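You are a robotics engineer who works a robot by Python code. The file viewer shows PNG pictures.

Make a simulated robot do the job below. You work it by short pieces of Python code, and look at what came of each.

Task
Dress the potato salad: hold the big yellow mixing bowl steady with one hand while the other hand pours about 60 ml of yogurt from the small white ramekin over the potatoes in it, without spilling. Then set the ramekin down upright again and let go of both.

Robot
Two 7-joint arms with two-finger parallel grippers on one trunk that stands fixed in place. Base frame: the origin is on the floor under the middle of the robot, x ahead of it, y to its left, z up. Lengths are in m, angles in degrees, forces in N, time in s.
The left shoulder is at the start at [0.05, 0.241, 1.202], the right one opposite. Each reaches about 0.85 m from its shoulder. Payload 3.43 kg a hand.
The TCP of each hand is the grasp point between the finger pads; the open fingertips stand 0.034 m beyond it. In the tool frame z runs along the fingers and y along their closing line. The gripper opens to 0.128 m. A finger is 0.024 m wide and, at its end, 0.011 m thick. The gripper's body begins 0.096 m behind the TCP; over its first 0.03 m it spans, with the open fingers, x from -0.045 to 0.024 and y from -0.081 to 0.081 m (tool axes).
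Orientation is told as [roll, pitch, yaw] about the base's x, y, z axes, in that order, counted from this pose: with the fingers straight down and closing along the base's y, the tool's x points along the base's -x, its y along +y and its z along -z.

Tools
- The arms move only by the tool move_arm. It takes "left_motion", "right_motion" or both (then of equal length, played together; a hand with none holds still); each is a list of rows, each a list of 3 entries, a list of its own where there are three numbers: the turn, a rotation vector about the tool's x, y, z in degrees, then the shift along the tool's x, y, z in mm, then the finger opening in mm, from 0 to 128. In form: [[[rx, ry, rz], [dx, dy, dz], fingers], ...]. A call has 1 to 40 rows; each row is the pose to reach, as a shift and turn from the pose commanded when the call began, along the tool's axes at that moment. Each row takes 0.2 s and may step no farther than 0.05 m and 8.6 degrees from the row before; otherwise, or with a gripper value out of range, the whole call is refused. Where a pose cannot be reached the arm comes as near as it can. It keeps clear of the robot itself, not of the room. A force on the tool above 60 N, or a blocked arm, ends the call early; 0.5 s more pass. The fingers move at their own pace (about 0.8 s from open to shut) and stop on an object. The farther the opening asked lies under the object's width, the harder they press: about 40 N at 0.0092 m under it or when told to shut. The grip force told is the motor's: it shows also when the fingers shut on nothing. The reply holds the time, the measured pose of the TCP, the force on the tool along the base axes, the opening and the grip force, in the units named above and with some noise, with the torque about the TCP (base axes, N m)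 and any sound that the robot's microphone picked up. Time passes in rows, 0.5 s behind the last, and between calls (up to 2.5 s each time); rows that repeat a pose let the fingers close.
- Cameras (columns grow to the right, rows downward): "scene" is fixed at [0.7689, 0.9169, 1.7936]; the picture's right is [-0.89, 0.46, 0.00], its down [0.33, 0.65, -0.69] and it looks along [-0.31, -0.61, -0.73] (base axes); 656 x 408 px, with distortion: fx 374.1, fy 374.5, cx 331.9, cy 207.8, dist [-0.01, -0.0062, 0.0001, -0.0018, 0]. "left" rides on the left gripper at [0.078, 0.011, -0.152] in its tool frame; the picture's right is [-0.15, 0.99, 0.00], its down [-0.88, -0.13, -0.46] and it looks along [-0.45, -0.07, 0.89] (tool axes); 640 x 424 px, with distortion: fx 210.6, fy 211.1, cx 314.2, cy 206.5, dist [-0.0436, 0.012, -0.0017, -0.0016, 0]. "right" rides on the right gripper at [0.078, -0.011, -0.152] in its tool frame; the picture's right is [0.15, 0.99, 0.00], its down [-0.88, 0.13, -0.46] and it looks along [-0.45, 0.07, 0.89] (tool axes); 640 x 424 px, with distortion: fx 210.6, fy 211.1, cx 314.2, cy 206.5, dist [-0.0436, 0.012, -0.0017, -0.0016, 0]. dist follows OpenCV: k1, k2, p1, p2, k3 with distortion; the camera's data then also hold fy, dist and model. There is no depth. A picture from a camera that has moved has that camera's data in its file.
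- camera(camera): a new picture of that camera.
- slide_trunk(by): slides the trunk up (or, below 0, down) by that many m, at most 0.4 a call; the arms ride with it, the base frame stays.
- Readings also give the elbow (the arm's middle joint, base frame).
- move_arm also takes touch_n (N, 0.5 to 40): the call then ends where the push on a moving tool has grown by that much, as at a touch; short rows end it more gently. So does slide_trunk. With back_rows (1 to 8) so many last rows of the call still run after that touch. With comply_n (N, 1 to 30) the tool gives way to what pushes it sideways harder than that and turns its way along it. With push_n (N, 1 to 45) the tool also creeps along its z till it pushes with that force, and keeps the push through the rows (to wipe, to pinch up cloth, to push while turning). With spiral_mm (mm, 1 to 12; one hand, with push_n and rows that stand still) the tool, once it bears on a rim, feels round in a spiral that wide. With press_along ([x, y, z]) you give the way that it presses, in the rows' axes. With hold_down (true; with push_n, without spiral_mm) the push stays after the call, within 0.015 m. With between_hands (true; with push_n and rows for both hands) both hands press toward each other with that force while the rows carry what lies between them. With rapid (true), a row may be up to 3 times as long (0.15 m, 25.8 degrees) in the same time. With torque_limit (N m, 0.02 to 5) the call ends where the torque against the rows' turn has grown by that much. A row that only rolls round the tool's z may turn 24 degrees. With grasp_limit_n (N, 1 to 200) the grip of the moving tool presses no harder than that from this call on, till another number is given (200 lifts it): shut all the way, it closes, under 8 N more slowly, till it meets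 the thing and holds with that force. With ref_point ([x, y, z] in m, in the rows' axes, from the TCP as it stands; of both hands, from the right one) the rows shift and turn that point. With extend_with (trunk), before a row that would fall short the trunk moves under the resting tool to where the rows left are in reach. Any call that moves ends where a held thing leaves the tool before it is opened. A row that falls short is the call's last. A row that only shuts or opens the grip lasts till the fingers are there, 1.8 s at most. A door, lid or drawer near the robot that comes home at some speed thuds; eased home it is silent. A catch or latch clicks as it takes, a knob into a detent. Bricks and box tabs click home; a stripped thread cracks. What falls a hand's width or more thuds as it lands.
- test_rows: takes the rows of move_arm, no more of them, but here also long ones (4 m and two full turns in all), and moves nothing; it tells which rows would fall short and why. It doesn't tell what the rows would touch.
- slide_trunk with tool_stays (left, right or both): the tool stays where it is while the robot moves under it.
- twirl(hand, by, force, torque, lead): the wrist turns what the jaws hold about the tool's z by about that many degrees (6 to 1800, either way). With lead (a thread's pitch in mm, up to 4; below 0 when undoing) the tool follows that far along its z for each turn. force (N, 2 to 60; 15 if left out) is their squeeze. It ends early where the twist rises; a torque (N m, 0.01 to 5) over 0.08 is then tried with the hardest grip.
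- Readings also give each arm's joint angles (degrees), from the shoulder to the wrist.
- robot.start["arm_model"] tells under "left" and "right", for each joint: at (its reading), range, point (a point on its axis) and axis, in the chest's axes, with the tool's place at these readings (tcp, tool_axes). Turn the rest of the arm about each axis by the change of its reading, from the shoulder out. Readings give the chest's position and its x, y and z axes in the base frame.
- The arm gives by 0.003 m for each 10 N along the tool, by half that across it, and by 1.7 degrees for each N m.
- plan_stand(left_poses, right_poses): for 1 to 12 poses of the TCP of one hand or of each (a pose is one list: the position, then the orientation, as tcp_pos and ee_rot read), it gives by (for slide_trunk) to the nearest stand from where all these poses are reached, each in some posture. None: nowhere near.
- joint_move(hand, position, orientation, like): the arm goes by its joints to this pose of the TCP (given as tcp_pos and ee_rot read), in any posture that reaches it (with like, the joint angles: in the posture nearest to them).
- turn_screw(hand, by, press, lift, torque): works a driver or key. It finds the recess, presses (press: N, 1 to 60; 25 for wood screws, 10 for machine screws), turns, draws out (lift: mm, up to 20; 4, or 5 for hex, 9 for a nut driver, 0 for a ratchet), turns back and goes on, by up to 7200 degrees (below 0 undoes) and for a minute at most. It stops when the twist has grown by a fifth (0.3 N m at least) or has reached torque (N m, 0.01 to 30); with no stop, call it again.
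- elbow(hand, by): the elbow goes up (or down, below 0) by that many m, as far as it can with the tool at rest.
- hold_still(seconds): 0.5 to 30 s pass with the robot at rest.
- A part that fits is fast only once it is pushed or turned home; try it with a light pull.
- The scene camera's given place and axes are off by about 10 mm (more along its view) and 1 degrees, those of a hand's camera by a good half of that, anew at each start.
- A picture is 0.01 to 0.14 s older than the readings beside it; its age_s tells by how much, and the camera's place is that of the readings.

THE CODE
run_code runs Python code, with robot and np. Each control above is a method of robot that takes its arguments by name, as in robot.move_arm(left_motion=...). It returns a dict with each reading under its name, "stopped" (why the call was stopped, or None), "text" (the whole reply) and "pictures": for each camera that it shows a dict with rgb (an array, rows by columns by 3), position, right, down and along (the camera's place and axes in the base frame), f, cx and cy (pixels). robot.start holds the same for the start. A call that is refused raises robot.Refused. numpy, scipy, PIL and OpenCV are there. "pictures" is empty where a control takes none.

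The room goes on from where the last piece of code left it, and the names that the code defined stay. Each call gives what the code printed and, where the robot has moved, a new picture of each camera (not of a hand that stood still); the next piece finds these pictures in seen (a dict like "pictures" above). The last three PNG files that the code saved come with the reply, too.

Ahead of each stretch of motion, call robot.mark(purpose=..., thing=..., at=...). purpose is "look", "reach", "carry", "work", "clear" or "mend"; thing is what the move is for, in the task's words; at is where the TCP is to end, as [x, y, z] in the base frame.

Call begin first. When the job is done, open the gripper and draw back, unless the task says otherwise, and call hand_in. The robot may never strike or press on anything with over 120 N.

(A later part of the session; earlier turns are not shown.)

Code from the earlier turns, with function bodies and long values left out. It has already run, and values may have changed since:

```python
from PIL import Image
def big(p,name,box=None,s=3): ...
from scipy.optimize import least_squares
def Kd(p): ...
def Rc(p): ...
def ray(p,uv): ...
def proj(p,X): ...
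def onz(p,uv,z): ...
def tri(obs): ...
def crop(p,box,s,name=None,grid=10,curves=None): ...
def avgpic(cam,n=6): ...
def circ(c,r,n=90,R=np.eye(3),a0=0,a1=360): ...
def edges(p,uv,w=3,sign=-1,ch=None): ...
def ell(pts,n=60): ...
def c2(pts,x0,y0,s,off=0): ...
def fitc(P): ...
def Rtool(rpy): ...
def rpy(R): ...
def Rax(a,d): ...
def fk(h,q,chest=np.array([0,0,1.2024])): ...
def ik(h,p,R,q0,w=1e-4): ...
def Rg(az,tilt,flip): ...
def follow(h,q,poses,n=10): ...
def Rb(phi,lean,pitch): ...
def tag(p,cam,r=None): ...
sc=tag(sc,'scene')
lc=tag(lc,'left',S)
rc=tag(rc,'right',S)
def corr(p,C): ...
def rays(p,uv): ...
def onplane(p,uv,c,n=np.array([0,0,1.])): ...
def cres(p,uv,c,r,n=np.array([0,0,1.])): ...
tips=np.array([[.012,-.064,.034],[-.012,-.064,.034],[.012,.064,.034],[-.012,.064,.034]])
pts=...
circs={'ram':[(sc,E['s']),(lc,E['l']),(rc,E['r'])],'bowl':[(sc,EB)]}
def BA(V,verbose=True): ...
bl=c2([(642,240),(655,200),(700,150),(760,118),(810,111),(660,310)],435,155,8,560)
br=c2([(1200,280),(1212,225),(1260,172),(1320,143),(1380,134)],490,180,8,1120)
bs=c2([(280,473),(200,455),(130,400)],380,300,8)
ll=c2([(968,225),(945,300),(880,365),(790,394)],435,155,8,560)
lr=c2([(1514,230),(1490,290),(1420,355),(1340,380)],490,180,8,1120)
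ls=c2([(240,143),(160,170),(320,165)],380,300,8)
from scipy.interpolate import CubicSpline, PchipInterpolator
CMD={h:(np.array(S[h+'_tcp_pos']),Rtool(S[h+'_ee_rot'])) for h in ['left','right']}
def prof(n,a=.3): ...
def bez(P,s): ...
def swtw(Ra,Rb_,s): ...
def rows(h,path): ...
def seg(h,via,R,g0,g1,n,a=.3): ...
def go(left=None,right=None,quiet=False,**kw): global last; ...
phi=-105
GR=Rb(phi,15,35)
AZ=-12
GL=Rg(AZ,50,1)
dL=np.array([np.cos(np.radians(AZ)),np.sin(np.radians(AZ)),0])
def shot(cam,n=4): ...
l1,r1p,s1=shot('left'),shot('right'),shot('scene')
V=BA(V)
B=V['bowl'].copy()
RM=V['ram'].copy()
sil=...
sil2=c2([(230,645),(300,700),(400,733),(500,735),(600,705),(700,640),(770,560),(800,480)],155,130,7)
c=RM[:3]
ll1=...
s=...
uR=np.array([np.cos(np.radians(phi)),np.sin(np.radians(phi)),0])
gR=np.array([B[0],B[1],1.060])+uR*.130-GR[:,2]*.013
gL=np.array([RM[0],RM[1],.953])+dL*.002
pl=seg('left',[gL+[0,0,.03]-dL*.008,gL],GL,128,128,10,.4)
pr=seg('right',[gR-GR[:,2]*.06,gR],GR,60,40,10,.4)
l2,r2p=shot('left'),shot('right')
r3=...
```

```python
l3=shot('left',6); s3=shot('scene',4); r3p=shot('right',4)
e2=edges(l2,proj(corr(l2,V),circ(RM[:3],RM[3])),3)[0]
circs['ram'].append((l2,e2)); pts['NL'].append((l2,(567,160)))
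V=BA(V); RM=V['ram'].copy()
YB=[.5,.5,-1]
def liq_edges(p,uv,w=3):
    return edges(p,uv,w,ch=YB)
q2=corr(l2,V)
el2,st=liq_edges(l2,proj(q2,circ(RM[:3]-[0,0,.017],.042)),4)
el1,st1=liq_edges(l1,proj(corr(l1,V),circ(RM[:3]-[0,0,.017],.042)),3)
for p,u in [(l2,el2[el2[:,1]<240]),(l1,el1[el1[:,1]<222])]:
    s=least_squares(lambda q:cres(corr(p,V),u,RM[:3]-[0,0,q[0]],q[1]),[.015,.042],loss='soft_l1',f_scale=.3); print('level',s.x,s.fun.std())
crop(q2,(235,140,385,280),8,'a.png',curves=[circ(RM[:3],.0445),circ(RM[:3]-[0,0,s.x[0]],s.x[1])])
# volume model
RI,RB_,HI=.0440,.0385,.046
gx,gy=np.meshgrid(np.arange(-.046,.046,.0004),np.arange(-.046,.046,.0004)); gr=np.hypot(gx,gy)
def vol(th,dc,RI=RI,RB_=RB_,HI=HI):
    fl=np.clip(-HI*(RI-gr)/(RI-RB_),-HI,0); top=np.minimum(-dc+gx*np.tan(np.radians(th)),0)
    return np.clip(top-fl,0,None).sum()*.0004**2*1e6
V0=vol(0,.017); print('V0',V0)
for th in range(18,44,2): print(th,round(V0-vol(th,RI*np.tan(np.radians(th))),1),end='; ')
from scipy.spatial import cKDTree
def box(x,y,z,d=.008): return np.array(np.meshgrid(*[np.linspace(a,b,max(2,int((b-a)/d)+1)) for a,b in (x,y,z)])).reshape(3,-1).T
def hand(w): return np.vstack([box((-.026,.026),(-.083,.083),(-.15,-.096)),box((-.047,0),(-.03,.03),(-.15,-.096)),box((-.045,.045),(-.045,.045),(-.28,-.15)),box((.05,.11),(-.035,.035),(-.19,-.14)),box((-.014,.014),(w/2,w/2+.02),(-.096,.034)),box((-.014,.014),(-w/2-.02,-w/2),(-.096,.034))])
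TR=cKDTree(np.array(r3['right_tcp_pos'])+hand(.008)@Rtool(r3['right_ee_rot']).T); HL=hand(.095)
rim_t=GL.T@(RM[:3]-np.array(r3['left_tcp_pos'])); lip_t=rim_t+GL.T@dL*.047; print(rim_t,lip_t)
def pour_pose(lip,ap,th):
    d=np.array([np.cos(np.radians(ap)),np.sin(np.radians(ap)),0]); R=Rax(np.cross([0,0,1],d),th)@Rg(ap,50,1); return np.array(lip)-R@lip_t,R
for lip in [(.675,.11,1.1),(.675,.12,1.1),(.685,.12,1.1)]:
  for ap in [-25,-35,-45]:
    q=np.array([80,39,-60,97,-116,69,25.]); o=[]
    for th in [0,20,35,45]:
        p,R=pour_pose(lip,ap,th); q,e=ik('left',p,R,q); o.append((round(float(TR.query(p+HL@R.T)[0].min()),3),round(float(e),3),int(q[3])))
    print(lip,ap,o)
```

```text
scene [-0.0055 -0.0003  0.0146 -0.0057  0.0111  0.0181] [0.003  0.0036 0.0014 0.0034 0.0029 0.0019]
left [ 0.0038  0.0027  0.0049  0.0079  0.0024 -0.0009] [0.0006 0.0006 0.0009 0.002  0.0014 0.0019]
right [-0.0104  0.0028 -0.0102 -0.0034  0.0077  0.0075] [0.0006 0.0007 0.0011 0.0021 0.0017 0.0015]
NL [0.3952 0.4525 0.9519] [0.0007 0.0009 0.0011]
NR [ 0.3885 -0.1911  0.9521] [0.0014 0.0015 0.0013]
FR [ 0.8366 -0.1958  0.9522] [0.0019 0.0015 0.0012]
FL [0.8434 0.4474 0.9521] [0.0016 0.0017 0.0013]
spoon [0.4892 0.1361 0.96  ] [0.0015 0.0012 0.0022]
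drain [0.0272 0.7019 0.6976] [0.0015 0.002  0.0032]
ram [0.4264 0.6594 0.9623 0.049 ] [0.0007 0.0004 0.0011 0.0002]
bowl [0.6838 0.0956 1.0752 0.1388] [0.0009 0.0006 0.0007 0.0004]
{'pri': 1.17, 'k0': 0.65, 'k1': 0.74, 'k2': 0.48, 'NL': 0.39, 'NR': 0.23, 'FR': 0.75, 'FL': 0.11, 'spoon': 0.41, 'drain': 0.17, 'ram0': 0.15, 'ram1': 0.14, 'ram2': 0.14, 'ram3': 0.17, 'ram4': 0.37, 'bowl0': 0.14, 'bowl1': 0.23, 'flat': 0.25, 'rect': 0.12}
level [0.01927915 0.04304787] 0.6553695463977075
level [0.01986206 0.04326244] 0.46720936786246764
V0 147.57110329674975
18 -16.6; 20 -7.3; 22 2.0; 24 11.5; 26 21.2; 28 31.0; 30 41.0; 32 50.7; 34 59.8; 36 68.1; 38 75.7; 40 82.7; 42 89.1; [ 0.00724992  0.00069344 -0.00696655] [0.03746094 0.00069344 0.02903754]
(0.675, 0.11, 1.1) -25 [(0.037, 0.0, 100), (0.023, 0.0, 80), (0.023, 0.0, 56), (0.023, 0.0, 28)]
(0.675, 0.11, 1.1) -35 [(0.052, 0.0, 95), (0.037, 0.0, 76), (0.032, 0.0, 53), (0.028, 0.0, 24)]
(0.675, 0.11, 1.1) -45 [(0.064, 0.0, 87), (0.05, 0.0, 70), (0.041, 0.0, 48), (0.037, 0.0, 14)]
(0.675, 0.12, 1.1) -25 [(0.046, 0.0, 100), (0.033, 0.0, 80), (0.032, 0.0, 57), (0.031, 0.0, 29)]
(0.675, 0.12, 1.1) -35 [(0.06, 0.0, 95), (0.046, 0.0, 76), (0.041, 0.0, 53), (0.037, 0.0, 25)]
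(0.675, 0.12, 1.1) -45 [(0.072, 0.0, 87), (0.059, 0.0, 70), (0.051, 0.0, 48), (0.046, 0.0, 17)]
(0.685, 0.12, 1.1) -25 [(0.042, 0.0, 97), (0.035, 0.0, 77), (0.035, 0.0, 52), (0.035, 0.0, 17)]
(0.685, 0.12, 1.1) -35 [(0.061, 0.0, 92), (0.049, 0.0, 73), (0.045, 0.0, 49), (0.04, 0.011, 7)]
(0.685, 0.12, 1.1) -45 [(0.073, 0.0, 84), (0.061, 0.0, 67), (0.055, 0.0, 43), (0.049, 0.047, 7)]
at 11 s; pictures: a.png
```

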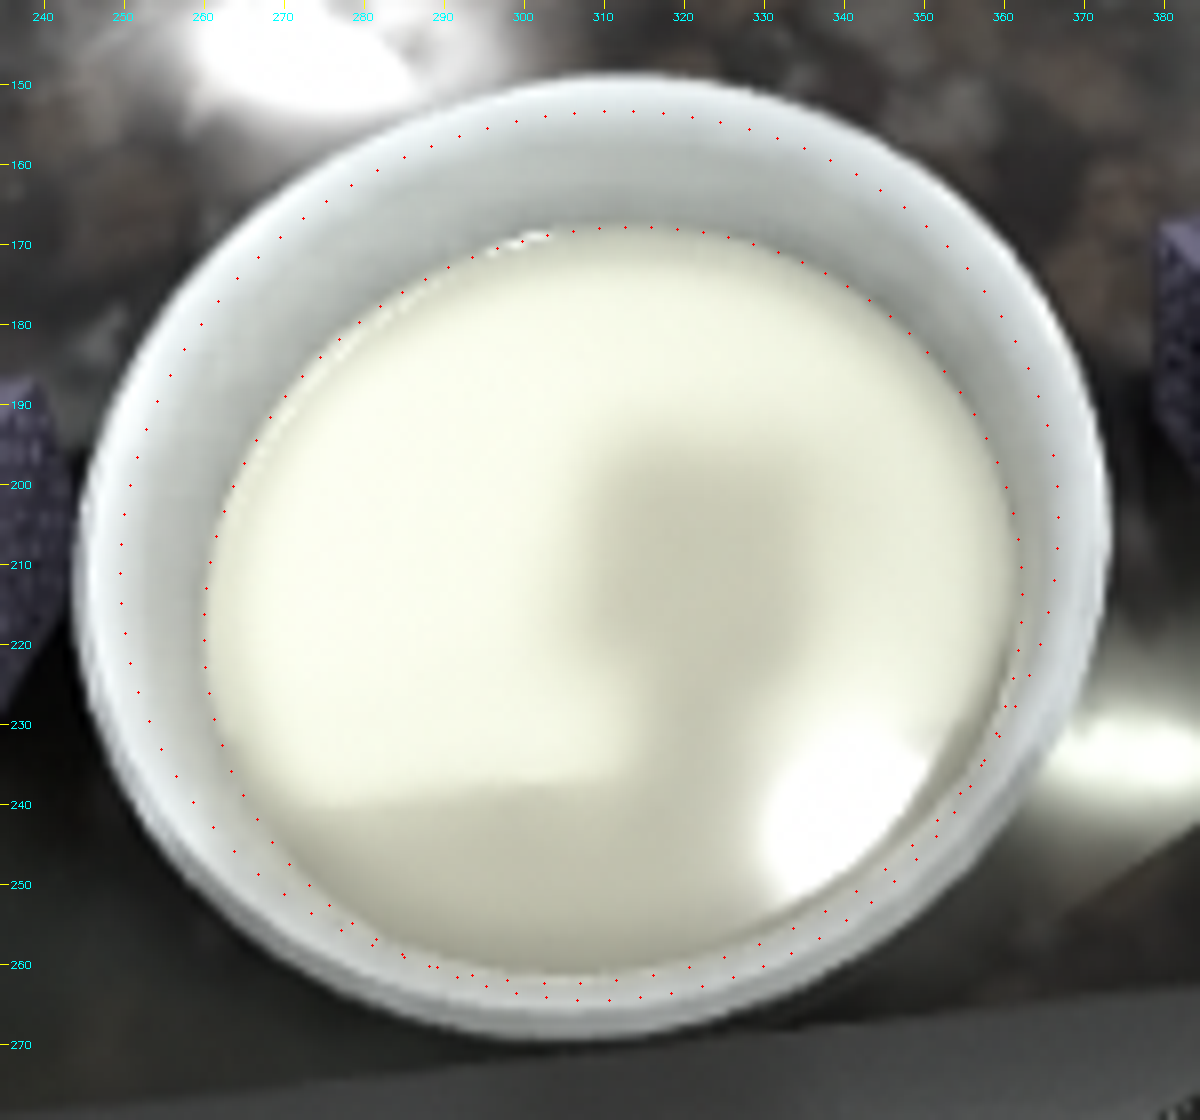

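```python
AP=-35; LIP0=np.array([.675,.115,1.13]); LIP1=np.array([.675,.115,1.10])
pE,RE=pour_pose(LIP0,AP,0); p0=CMD['left'][0]
def arc(ctrl,n,a=.3):
    ss=np.linspace(0,1,400); P=np.array([bez(ctrl,s) for s in ss]); L=np.r_[0,np.cumsum(np.linalg.norm(np.diff(P,axis=0),axis=1))]
    u=prof(n,a); return [bez(ctrl,s) for s in np.interp(u*L[-1],L,ss)],u
def sm(x): x=np.clip(x,0,1); return x*x*(3-2*x)
P,u=arc([p0,p0+[0,0,.15],np.array([.50,.47,1.17]),pE+[-.025,.06,.06],pE],26,.33)
carry=[(p,Rg(AZ+(AP-AZ)*sm((s-.04)/.96),50,1),80) for p,s in zip(P,u)]
for p in P[::2]: print(p.round(3),round(np.linalg.norm(p[:2]-B[:2]),3))
tilt=[(*pour_pose(LIP0+(LIP1-LIP0)*sm(th/22),AP,th),80) for th in np.arange(4,44,4)]
print(robot.test_rows(left_motion=rows('left',carry+tilt))['text'])
```

```text
[0.428 0.659 0.955] 0.619
[0.429 0.658 0.973] 0.617
[0.433 0.646 1.012] 0.605
[0.446 0.613 1.059] 0.569
[0.467 0.56  1.097] 0.512
[0.491 0.5   1.123] 0.448
[0.516 0.438 1.14 ] 0.381
[0.542 0.374 1.15 ] 0.313
[0.568 0.31  1.155] 0.244
[0.594 0.247 1.153] 0.176
[0.616 0.193 1.144] 0.118
[0.631 0.157 1.131] 0.081
[0.637 0.143 1.121] 0.067
every row is in reach
at 11 s; pictures: scene
```

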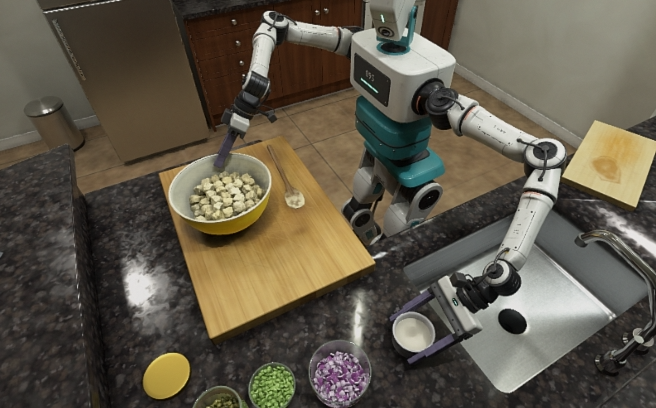

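```python
robot.mark(purpose='carry',thing='small white ramekin',at=pE.round(3).tolist())
r4=go(left=carry)
w0=robot.hold_still(seconds=3); print(w0['text'])
l4=shot('left',6); s4=shot('scene',4); r4p=shot('right',4)
a=crop(l3,(235,135,385,280),5); b=crop(l4,(235,135,385,280),5); Image.fromarray(np.hstack([a,b])).save('a.png')
```

```text
clock: 16.5
left_tcp_pos: [0.637, 0.1431, 1.1189]
left_ee_rot: [-0.1, 50.0, 145.1]
left_wrist_force: [0.0, 1.1, -3.4]
left_torque: [0.0, 0.02, -0.02]
left_gripper_width: 0.0941
left_finger_force: 28.1
left_joint angles: [68.3, 37.3, -45.1, 94.4, -115.9, 71.7, 9.5]
left_elbow: [0.293, 0.4176, 1.124]
right_tcp_pos: [0.6437, -0.0315, 1.0716]
right_ee_rot: [17.7, -33.6, -25.5]
right_wrist_force: [0.8, 1.3, 1.6]
right_torque: [-0.19, 0.15, -0.27]
right_gripper_width: 0.0082
right_finger_force: 29.8
right_joint angles: [109.1, 13.5, -107.7, 79.3, -103.8, 63.2, -87.6]
right_elbow: [0.3427, -0.2973, 1.2978]
left joints allow a turn about the tool's z of: [180.0, -200.0]
trunk travel left (down, up): [-0.373, 0.028]
chest position: [-0.0005, 0.0006, 1.2028]
chest axes: [[1.0, 0.0, -0.0003], [0.0, 1.0, -0.0003], [0.0003, 0.0003, 1.0]]
clock: 19.5
left_tcp_pos: [0.6369, 0.1433, 1.1192]
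left_ee_rot: [-0.1, 50.0, 145.1]
left_wrist_force: [-0.4, 0.0, -3.6]
left_mean force: [0.03, 0.03, -3.09]
left_torque: [-0.04, 0.04, -0.03]
left_gripper_width: 0.0941
left_finger_force: 26.9
left_joint angles: [68.3, 37.3, -45.1, 94.5, -115.9, 71.8, 9.5]
left_elbow: [0.293, 0.4176, 1.124]
right_tcp_pos: [0.6437, -0.0316, 1.0716]
right_ee_rot: [17.7, -33.4, -25.4]
right_wrist_force: [0.8, 0.8, 0.7]
right_mean force: [0.96, 1.25, 1.48]
right_torque: [-0.2, 0.11, -0.27]
right_gripper_width: 0.0082
right_finger_force: 30.0
right_joint angles: [109.1, 13.5, -107.7, 79.3, -103.8, 63.2, -87.6]
right_elbow: [0.3427, -0.2973, 1.2978]
trunk travel left (down, up): [-0.373, 0.028]
chest position: [-0.0005, 0.0006, 1.2028]
chest axes: [[1.0, 0.0, -0.0003], [0.0, 1.0, -0.0003], [0.0003, 0.0003, 1.0]]
at 19 s; pictures: scene, left, a.png
```

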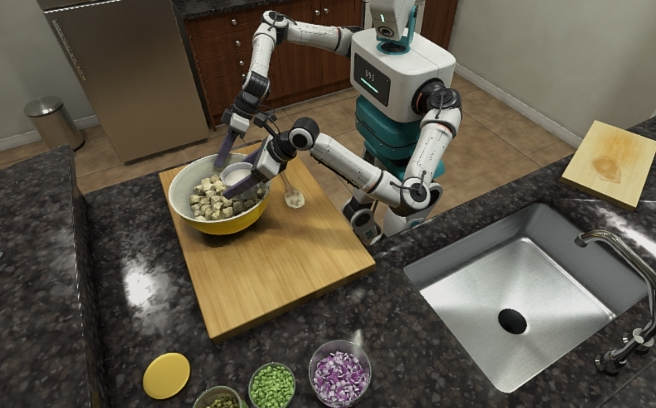

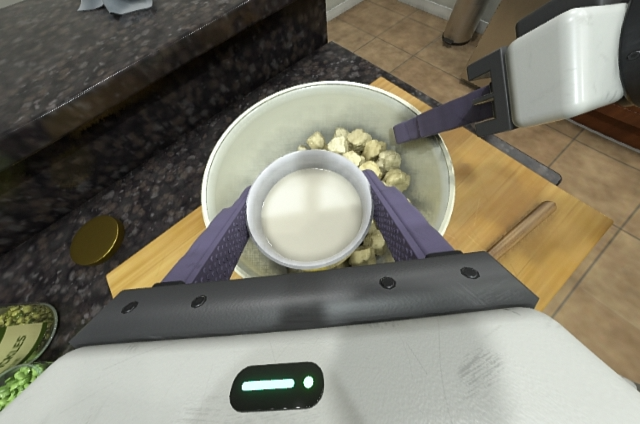

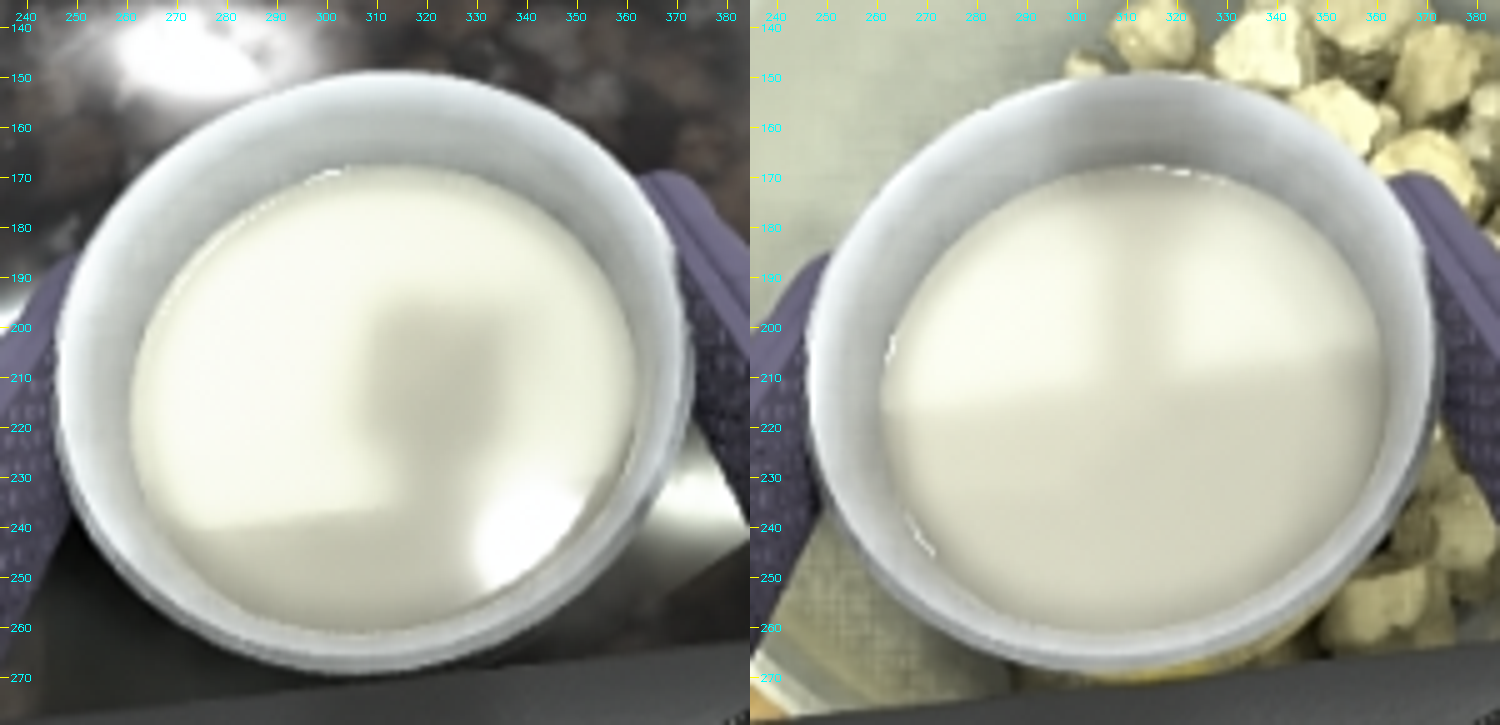

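```python
def pp(th): return (*pour_pose(LIP0+(LIP1-LIP0)*sm(th/24),AP,th),80)
ths=PchipInterpolator([0,1,4,8,13,18],[0,.8,9,20,28,33])(np.arange(1,19))
robot.mark(purpose='work',thing='pour yogurt from the small white ramekin over the potatoes',at=pp(33)[0].round(3).tolist())
r5=go(left=[pp(t) for t in ths])
l5a=shot('left',1)
w1=robot.hold_still(seconds=1.5); print(w1['left_mean force'])
l5=shot('left',3); s5=shot('scene',2); r5p=shot('right',2)
a=crop(l5a,(235,115,385,280),5); b=crop(l5,(235,115,385,280),5); Image.fromarray(np.hstack([a,b])).save('a.png')
crop(r5p,(320,40,640,320),4,'b.png',grid=20)
```

```text
clock: 23.4
left_tcp_pos: [0.6394, 0.1416, 1.1175]
left_ee_rot: [0.0, 17.2, 145.0]
left_wrist_force: [-1.2, -0.1, -4.1]
left_torque: [-0.02, -0.04, 0.0]
left_gripper_width: 0.0941
left_finger_force: 28.1
left_joint angles: [89.5, 17.7, -56.4, 57.7, -109.8, 100.4, -0.1]
left_elbow: [0.3495, 0.3191, 1.2101]
right_tcp_pos: [0.6437, -0.0316, 1.0716]
right_ee_rot: [17.7, -33.4, -25.3]
right_wrist_force: [1.7, 1.6, 1.9]
right_torque: [-0.07, 0.17, -0.16]
right_gripper_width: 0.0082
right_finger_force: 29.4
right_joint angles: [109.1, 13.5, -107.7, 79.3, -103.8, 63.2, -87.6]
right_elbow: [0.3427, -0.2973, 1.2978]
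left joints allow a turn about the tool's z of: [170.0, -180.0]
trunk travel left (down, up): [-0.373, 0.028]
chest position: [-0.0005, 0.0005, 1.2028]
chest axes: [[1.0, 0.0, -0.0003], [0.0, 1.0, -0.0002], [0.0003, 0.0002, 1.0]]
[-0.06, 0.15, -3.09]
at 26 s; pictures: scene, left, a.png, b.png
```

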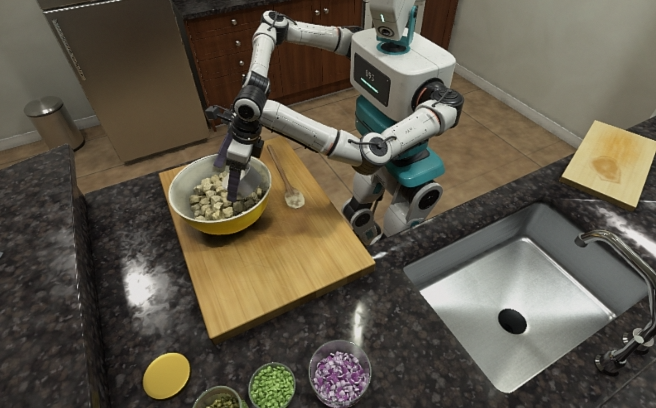

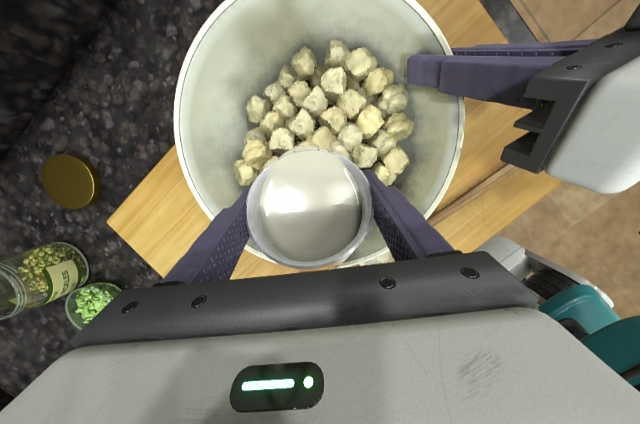

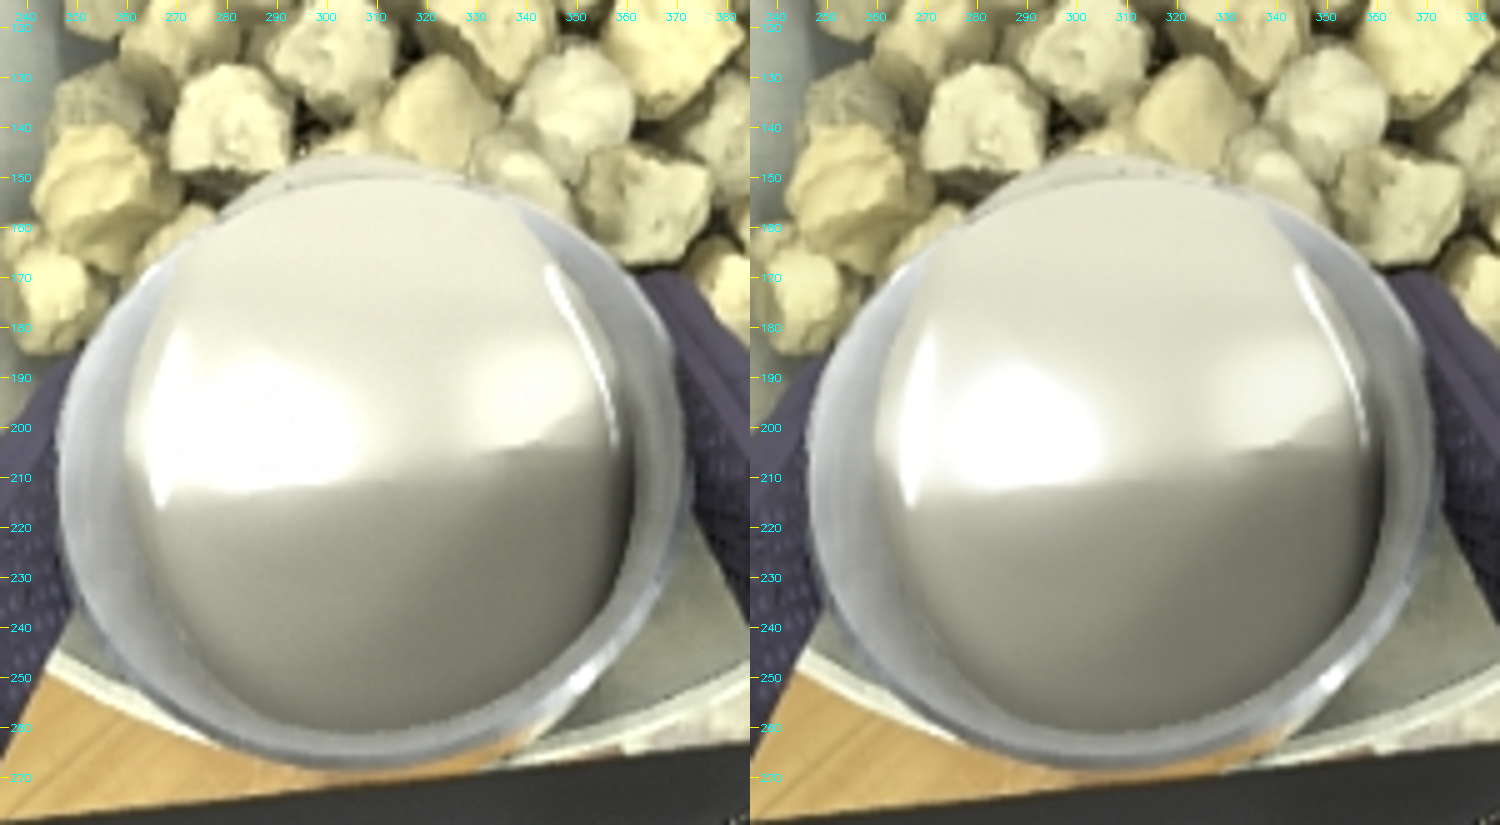

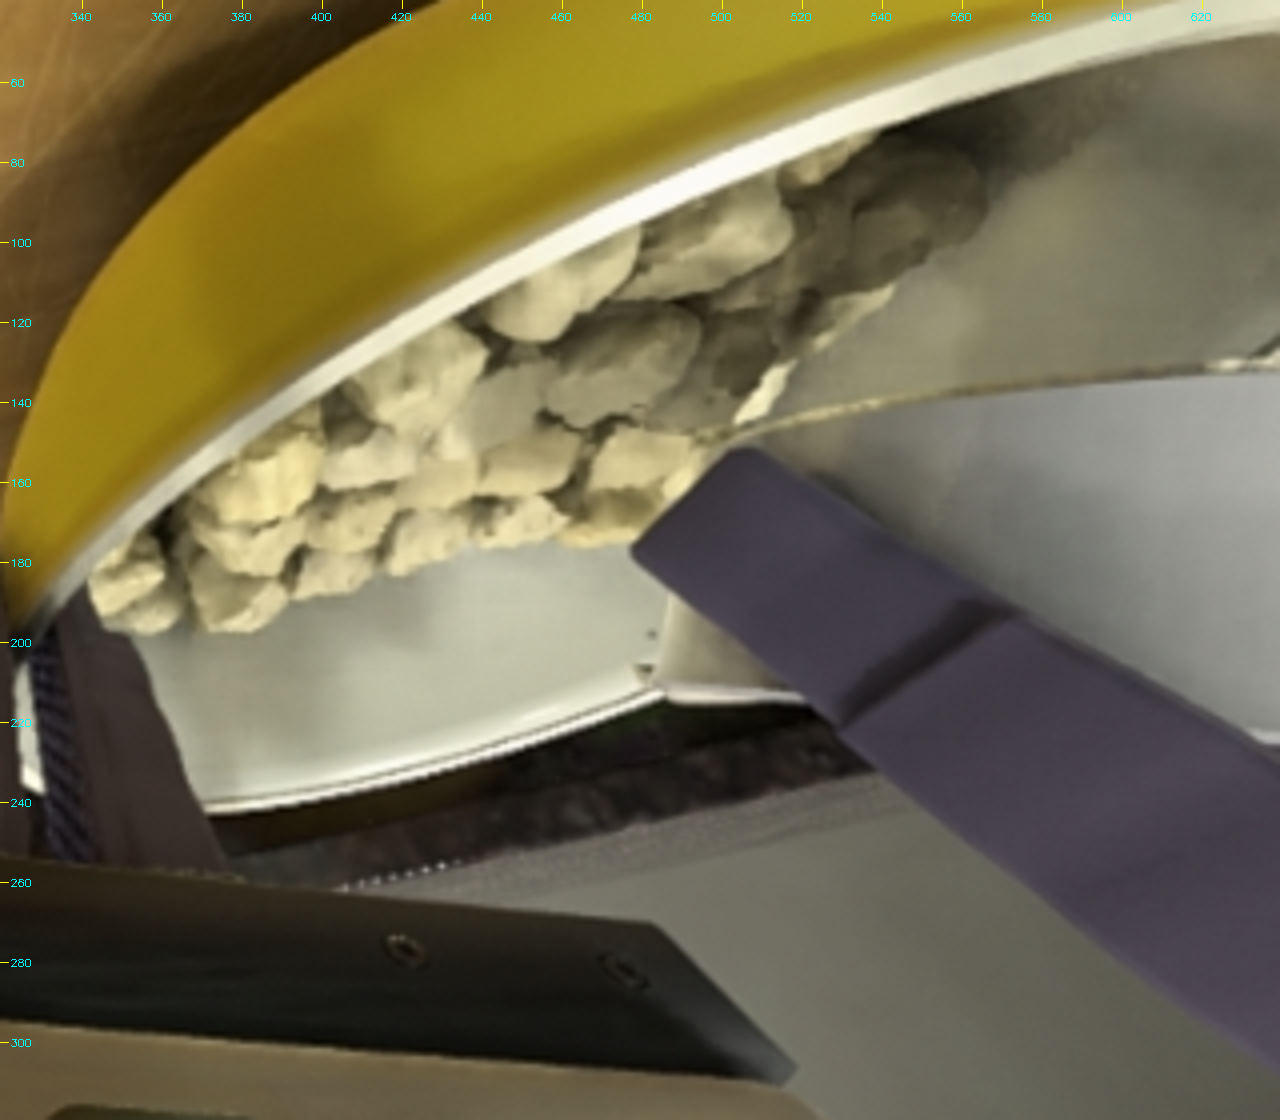

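```python
q3=corr(l3,V)
er4=edges(l3,proj(q3,circ(RM[:3],RM[3])),2)[0]; m=(np.abs(er4[:,1]-208)>25)
s=least_squares(lambda c:cres(q3,er4[m],np.r_[c,RM[2]],RM[3]),RM[:2],loss='soft_l1',f_scale=.3); C0=np.r_[s.x,RM[2]]; print(C0-RM[:3],s.fun.std())
FR_=np.array([dL,np.cross([0,0,1],dL),[0,0,1]]).T
e0=c2([(132,485),(145,400),(185,305),(260,215),(340,172),(400,165),(480,180),(560,240),(615,335),(636,440),(622,530),(570,620),(470,685),(370,706),(270,690),(190,630),(148,560)],235,135,5)
s=least_squares(lambda q:cres(q3,e0,C0-[0,0,q[0]],q[1]),[.015,.042]); print(s.x,s.fun.round(1)); D0,RL0=s.x
KS=.10
def oncone(uv,KS=KS):
    o,v=rays(q3,uv); o=FR_.T@(o-C0); v=v@FR_; r0=RL0+KS*D0
    a=v[:,0]**2+v[:,1]**2-(KS*v[:,2])**2; b=2*(o[0]*v[:,0]+o[1]*v[:,1]-KS*v[:,2]*(r0+KS*o[2])); c=o[0]**2+o[1]**2-(r0+KS*o[2])**2
    t=(-b+np.sqrt(b*b-4*a*c))/(2*a); return o+v*t[:,None]
e5=c2([(175,265),(150,330),(132,390),(125,450),(135,530),(165,615),(210,680),(520,205),(560,255),(600,320),(628,400),(636,480)],235,115,5)
X=oncone(e5); print((X*1000).round(1)); A=np.c_[X[:,:2],np.ones(len(X))]; co=np.linalg.lstsq(A,X[:,2],rcond=None)[0]; print(np.degrees(np.arctan(co[:2])),co[2])
l6=shot('left',4); r6p=shot('right',4); s6=shot('scene',4)
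a=crop(l5,(235,115,385,280),5); b=crop(l6,(235,115,385,280),5); Image.fromarray(np.hstack([a,b])).save('a.png')
a=crop(r4p,(400,90,560,240),5); b=crop(r6p,(400,90,560,240),5); Image.fromarray(np.hstack([a,b])).save('b.png')
crop(s6,(160,130,300,250),8,'c.png')
```

```text
[-0.00010359 -0.00022631  0.        ] 0.3801587916555123
[0.03290835 0.04830079] [ 0.3  2.6  2.2 -1.1 -3.3 -3.3 -2.2  1.8  5.6  5.4  3.4  0.6 -1.1 -2.8
 -4.2 -3.  -1.3]
[[ 40.4  31.1  -6.6]
 [ 32.8  38.  -14.2]
 [ 24.4  43.2 -20. ]
 [ 15.6  46.5 -25.9]
 [  3.7  47.9 -35.7]
 [ -9.9  45.8 -47.2]
 [-20.4  40.8 -60. ]
 [ 41.8 -29.3  -5.2]
 [ 35.7 -35.4 -12.7]
 [ 26.9 -41.5 -21.4]
 [ 16.  -45.6 -32.7]
 [  5.5 -46.6 -46.6]]
[42.23333038  4.13215557] -0.04398948320546214
at 30 s; pictures: a.png, b.png, c.png
```

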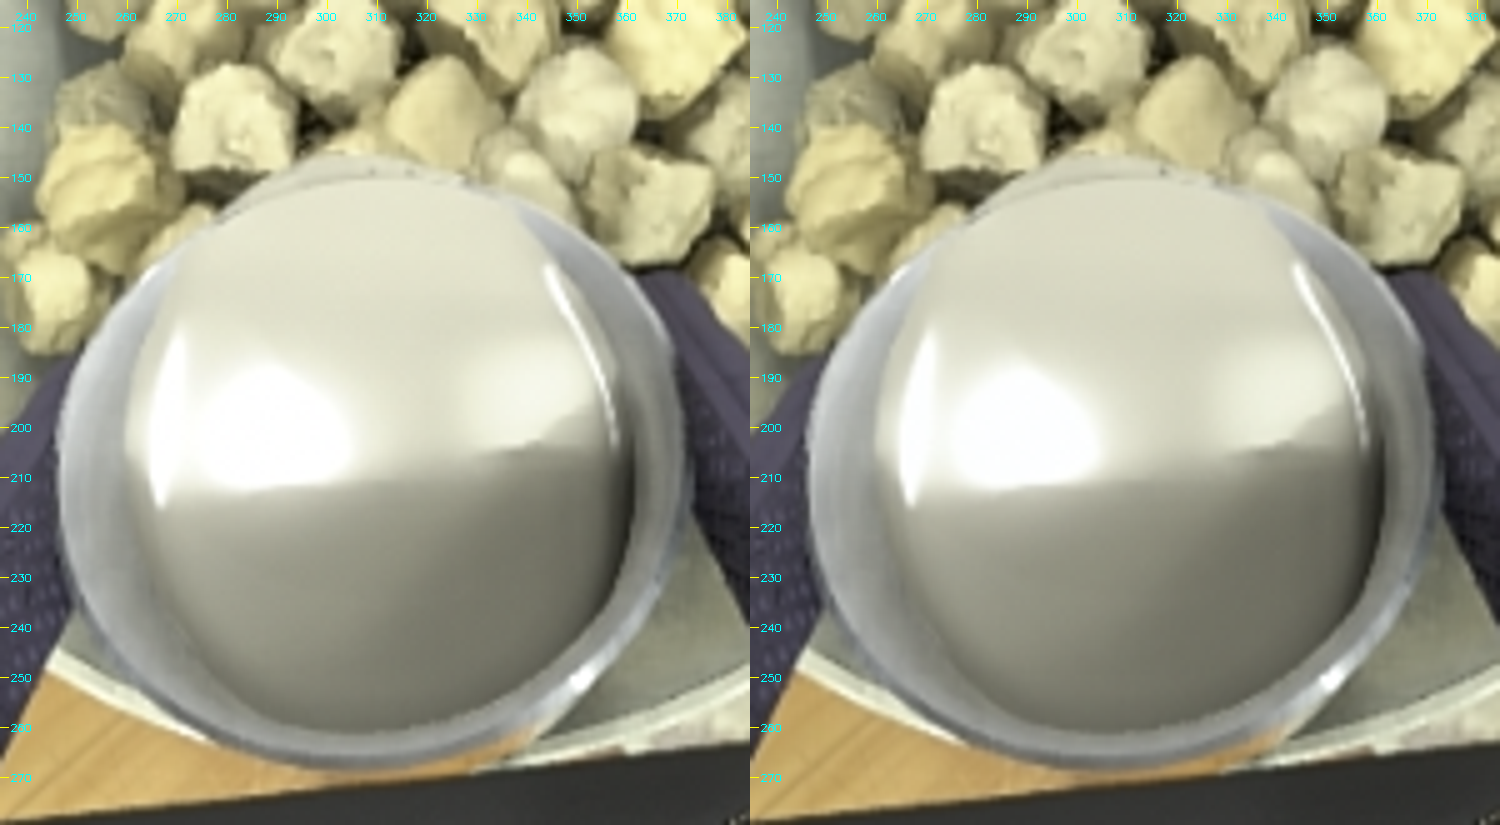

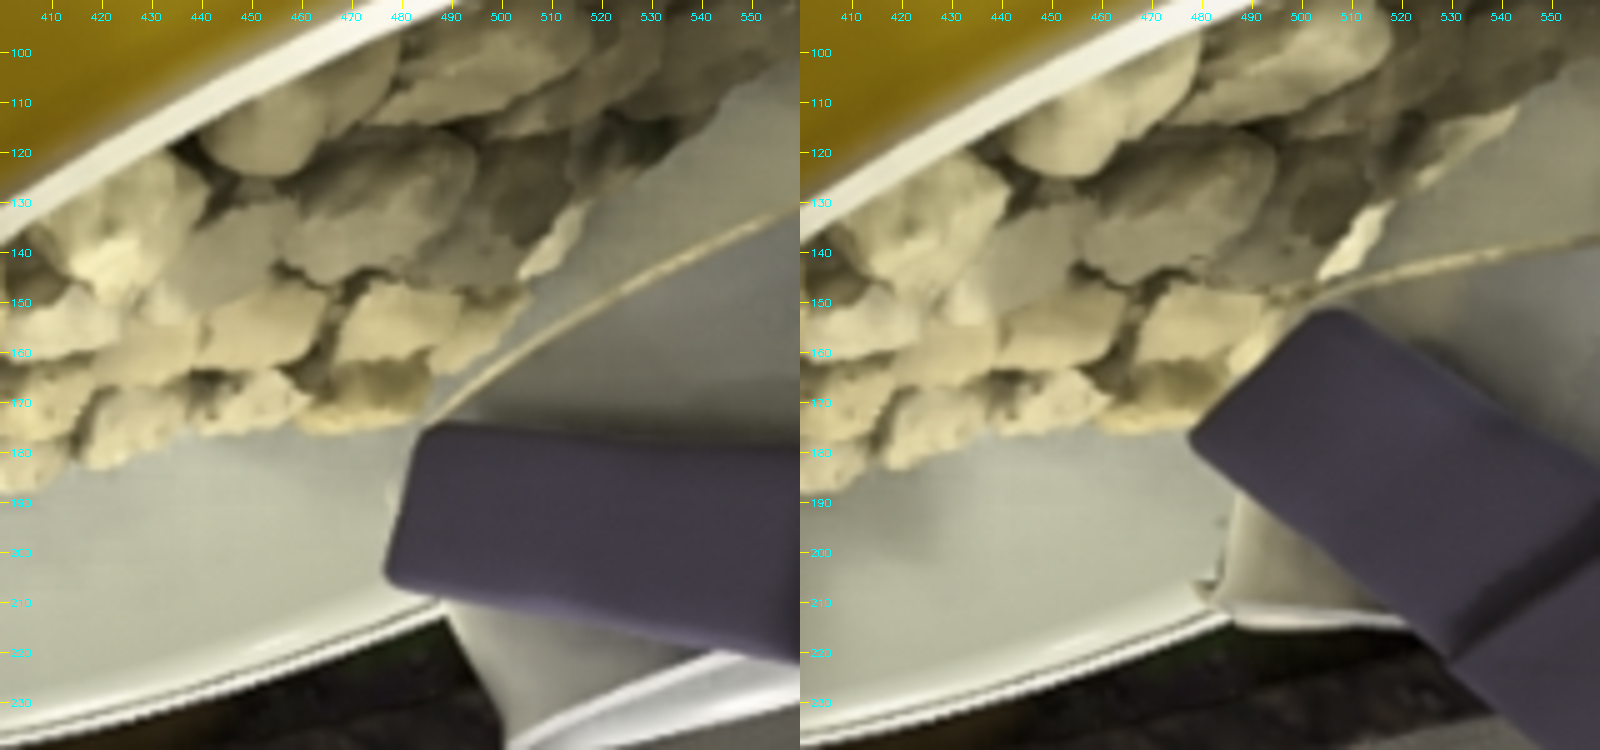

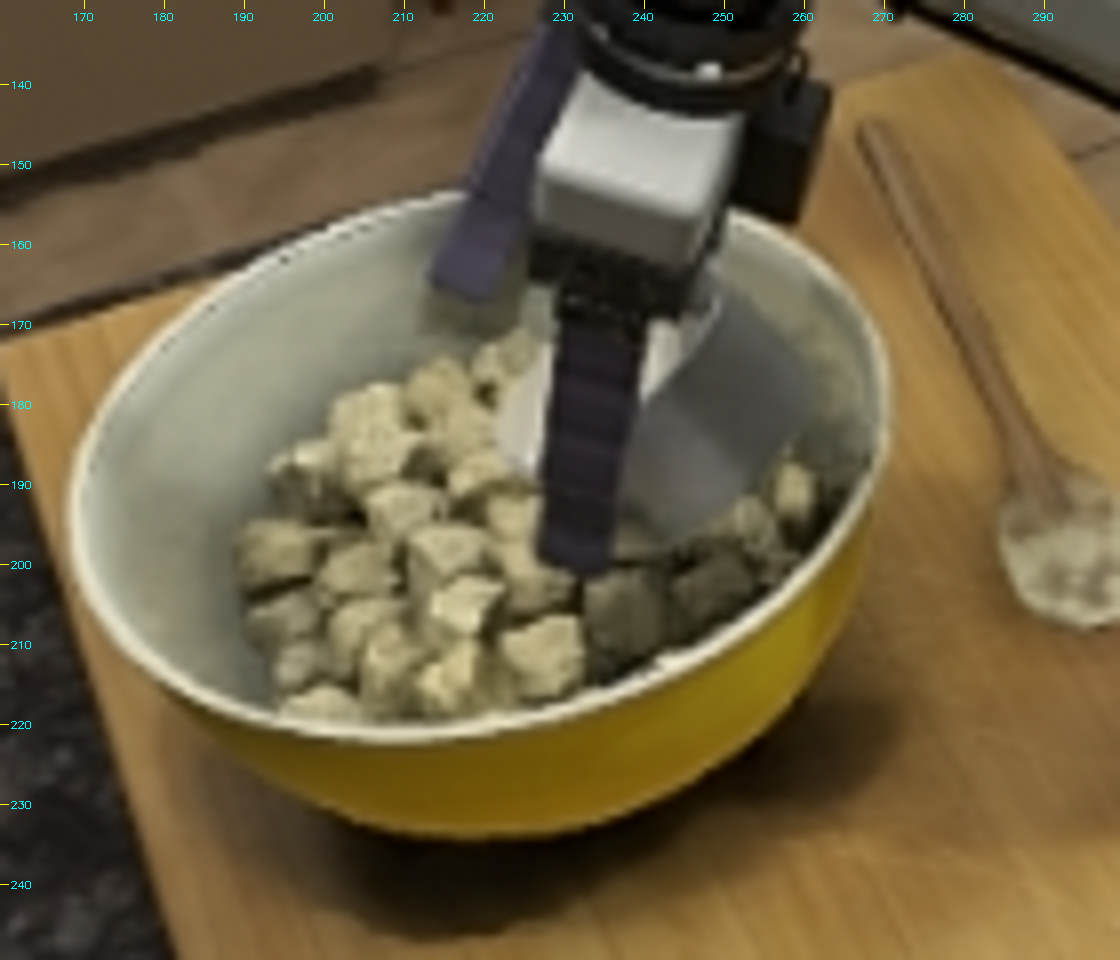

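```python
e0,st=edges(l3,proj(q3,circ(C0-[0,0,.018],.0422)),2.5,ch=YB)
s=least_squares(lambda q:cres(q3,e0,C0-[0,0,q[0]],q[1]),[.015,.042],loss='soft_l1',f_scale=.3); print(s.x,s.fun.std()); D0,RL0=s.x
X=oncone(e5); print((X*1000).round(1)); print('centre depth for level plane',((X[:,2]-X[:,0]*np.tan(np.radians(32.8)))*1000).round(1))
def lvl_curve(th,dc,KS=KS,HI=.046,n=120):
    a=np.linspace(0,2*np.pi,n,endpoint=False); r0=RL0+KS*D0; t=np.tan(np.radians(th)); r=(r0-KS*dc)/(1-KS*t*np.cos(a)); z=np.clip(-dc+r*np.cos(a)*t,-HI,0); r=r0+KS*z
    return C0+np.c_[r*np.cos(a),r*np.sin(a),z]@FR_.T
def show(p,curves,box=(235,125,385,280),s=5):
    q=dict(q3); q['rgb']=p['rgb']; return crop(q,box,s,curves=curves)
Image.fromarray(np.hstack([show(l4,[lvl_curve(0,D0)]),show(l6,[lvl_curve(32.8,D0)])])).save('a.png')
def ybim(p):
    g=p['rgb'].astype(float); y=(g@np.array(YB))/(g.mean(2)+10); q=dict(p); q['rgb']=np.repeat(np.clip(100+y*900,0,255).astype(np.uint8)[:,:,None],3,2); return q
Image.fromarray(np.hstack([show(ybim(l4),[]),show(ybim(l6),[])])).save('b.png')
for lip in [(.675,.115,1.1),(.66,.12,1.095),(.65,.125,1.09),(.64,.125,1.09)]:
    q=np.array(r5['left_joint angles']); o=[]
    for th in [40,45,50,55,60]:
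        p,R=pour_pose(lip,AP,th); q,e=ik('left',p,R,q); o.append((round(float(TR.query(p+HL@R.T)[0].min()),3),round(float(e),3),int(q[3]),int(q[5])))
    print(lip,o)
```

```text
[0.01781825 0.04241232] 0.6627085095730035
[[ 34.1  28.4   2.1]
 [ 26.6  34.7  -4.5]
 [ 18.2  39.3  -8.9]
 [  9.4  41.8 -13.1]
 [ -2.7  42.2 -19.4]
 [-17.   38.3 -23.4]
 [-29.1  30.3 -21.7]
 [ 34.5 -28.4   4.8]
 [ 28.1 -33.9  -1.1]
 [ 18.8 -39.2  -7.2]
 [  7.  -42.3 -13.6]
 [ -4.9 -42.  -19. ]]
centre depth for level plane [-19.9 -21.6 -20.7 -19.2 -17.7 -12.5  -3.  -17.5 -19.3 -19.3 -18.1 -15.9]
(0.675, 0.115, 1.1) [(0.035, 0.0, 42, 104), (0.033, 0.0, 25, 105), (0.031, 0.092, 7, 104), (0.031, 0.232, 7, 106), (0.032, 0.373, 7, 107)]
(0.66, 0.12, 1.095) [(0.035, 0.0, 51, 106), (0.032, 0.0, 39, 108), (0.029, 0.0, 17, 108), (0.025, 0.124, 7, 108), (0.025, 0.264, 7, 109)]
(0.65, 0.125, 1.09) [(0.036, 0.0, 56, 106), (0.033, 0.0, 46, 109), (0.03, 0.0, 32, 111), (0.026, 0.046, 7, 109), (0.023, 0.186, 7, 111)]
(0.64, 0.125, 1.09) [(0.033, 0.0, 61, 107), (0.03, 0.0, 51, 110), (0.027, 0.0, 39, 112), (0.024, 0.0, 18, 112), (0.02, 0.122, 7, 112)]
at 30 s; pictures: a.png, b.png
```

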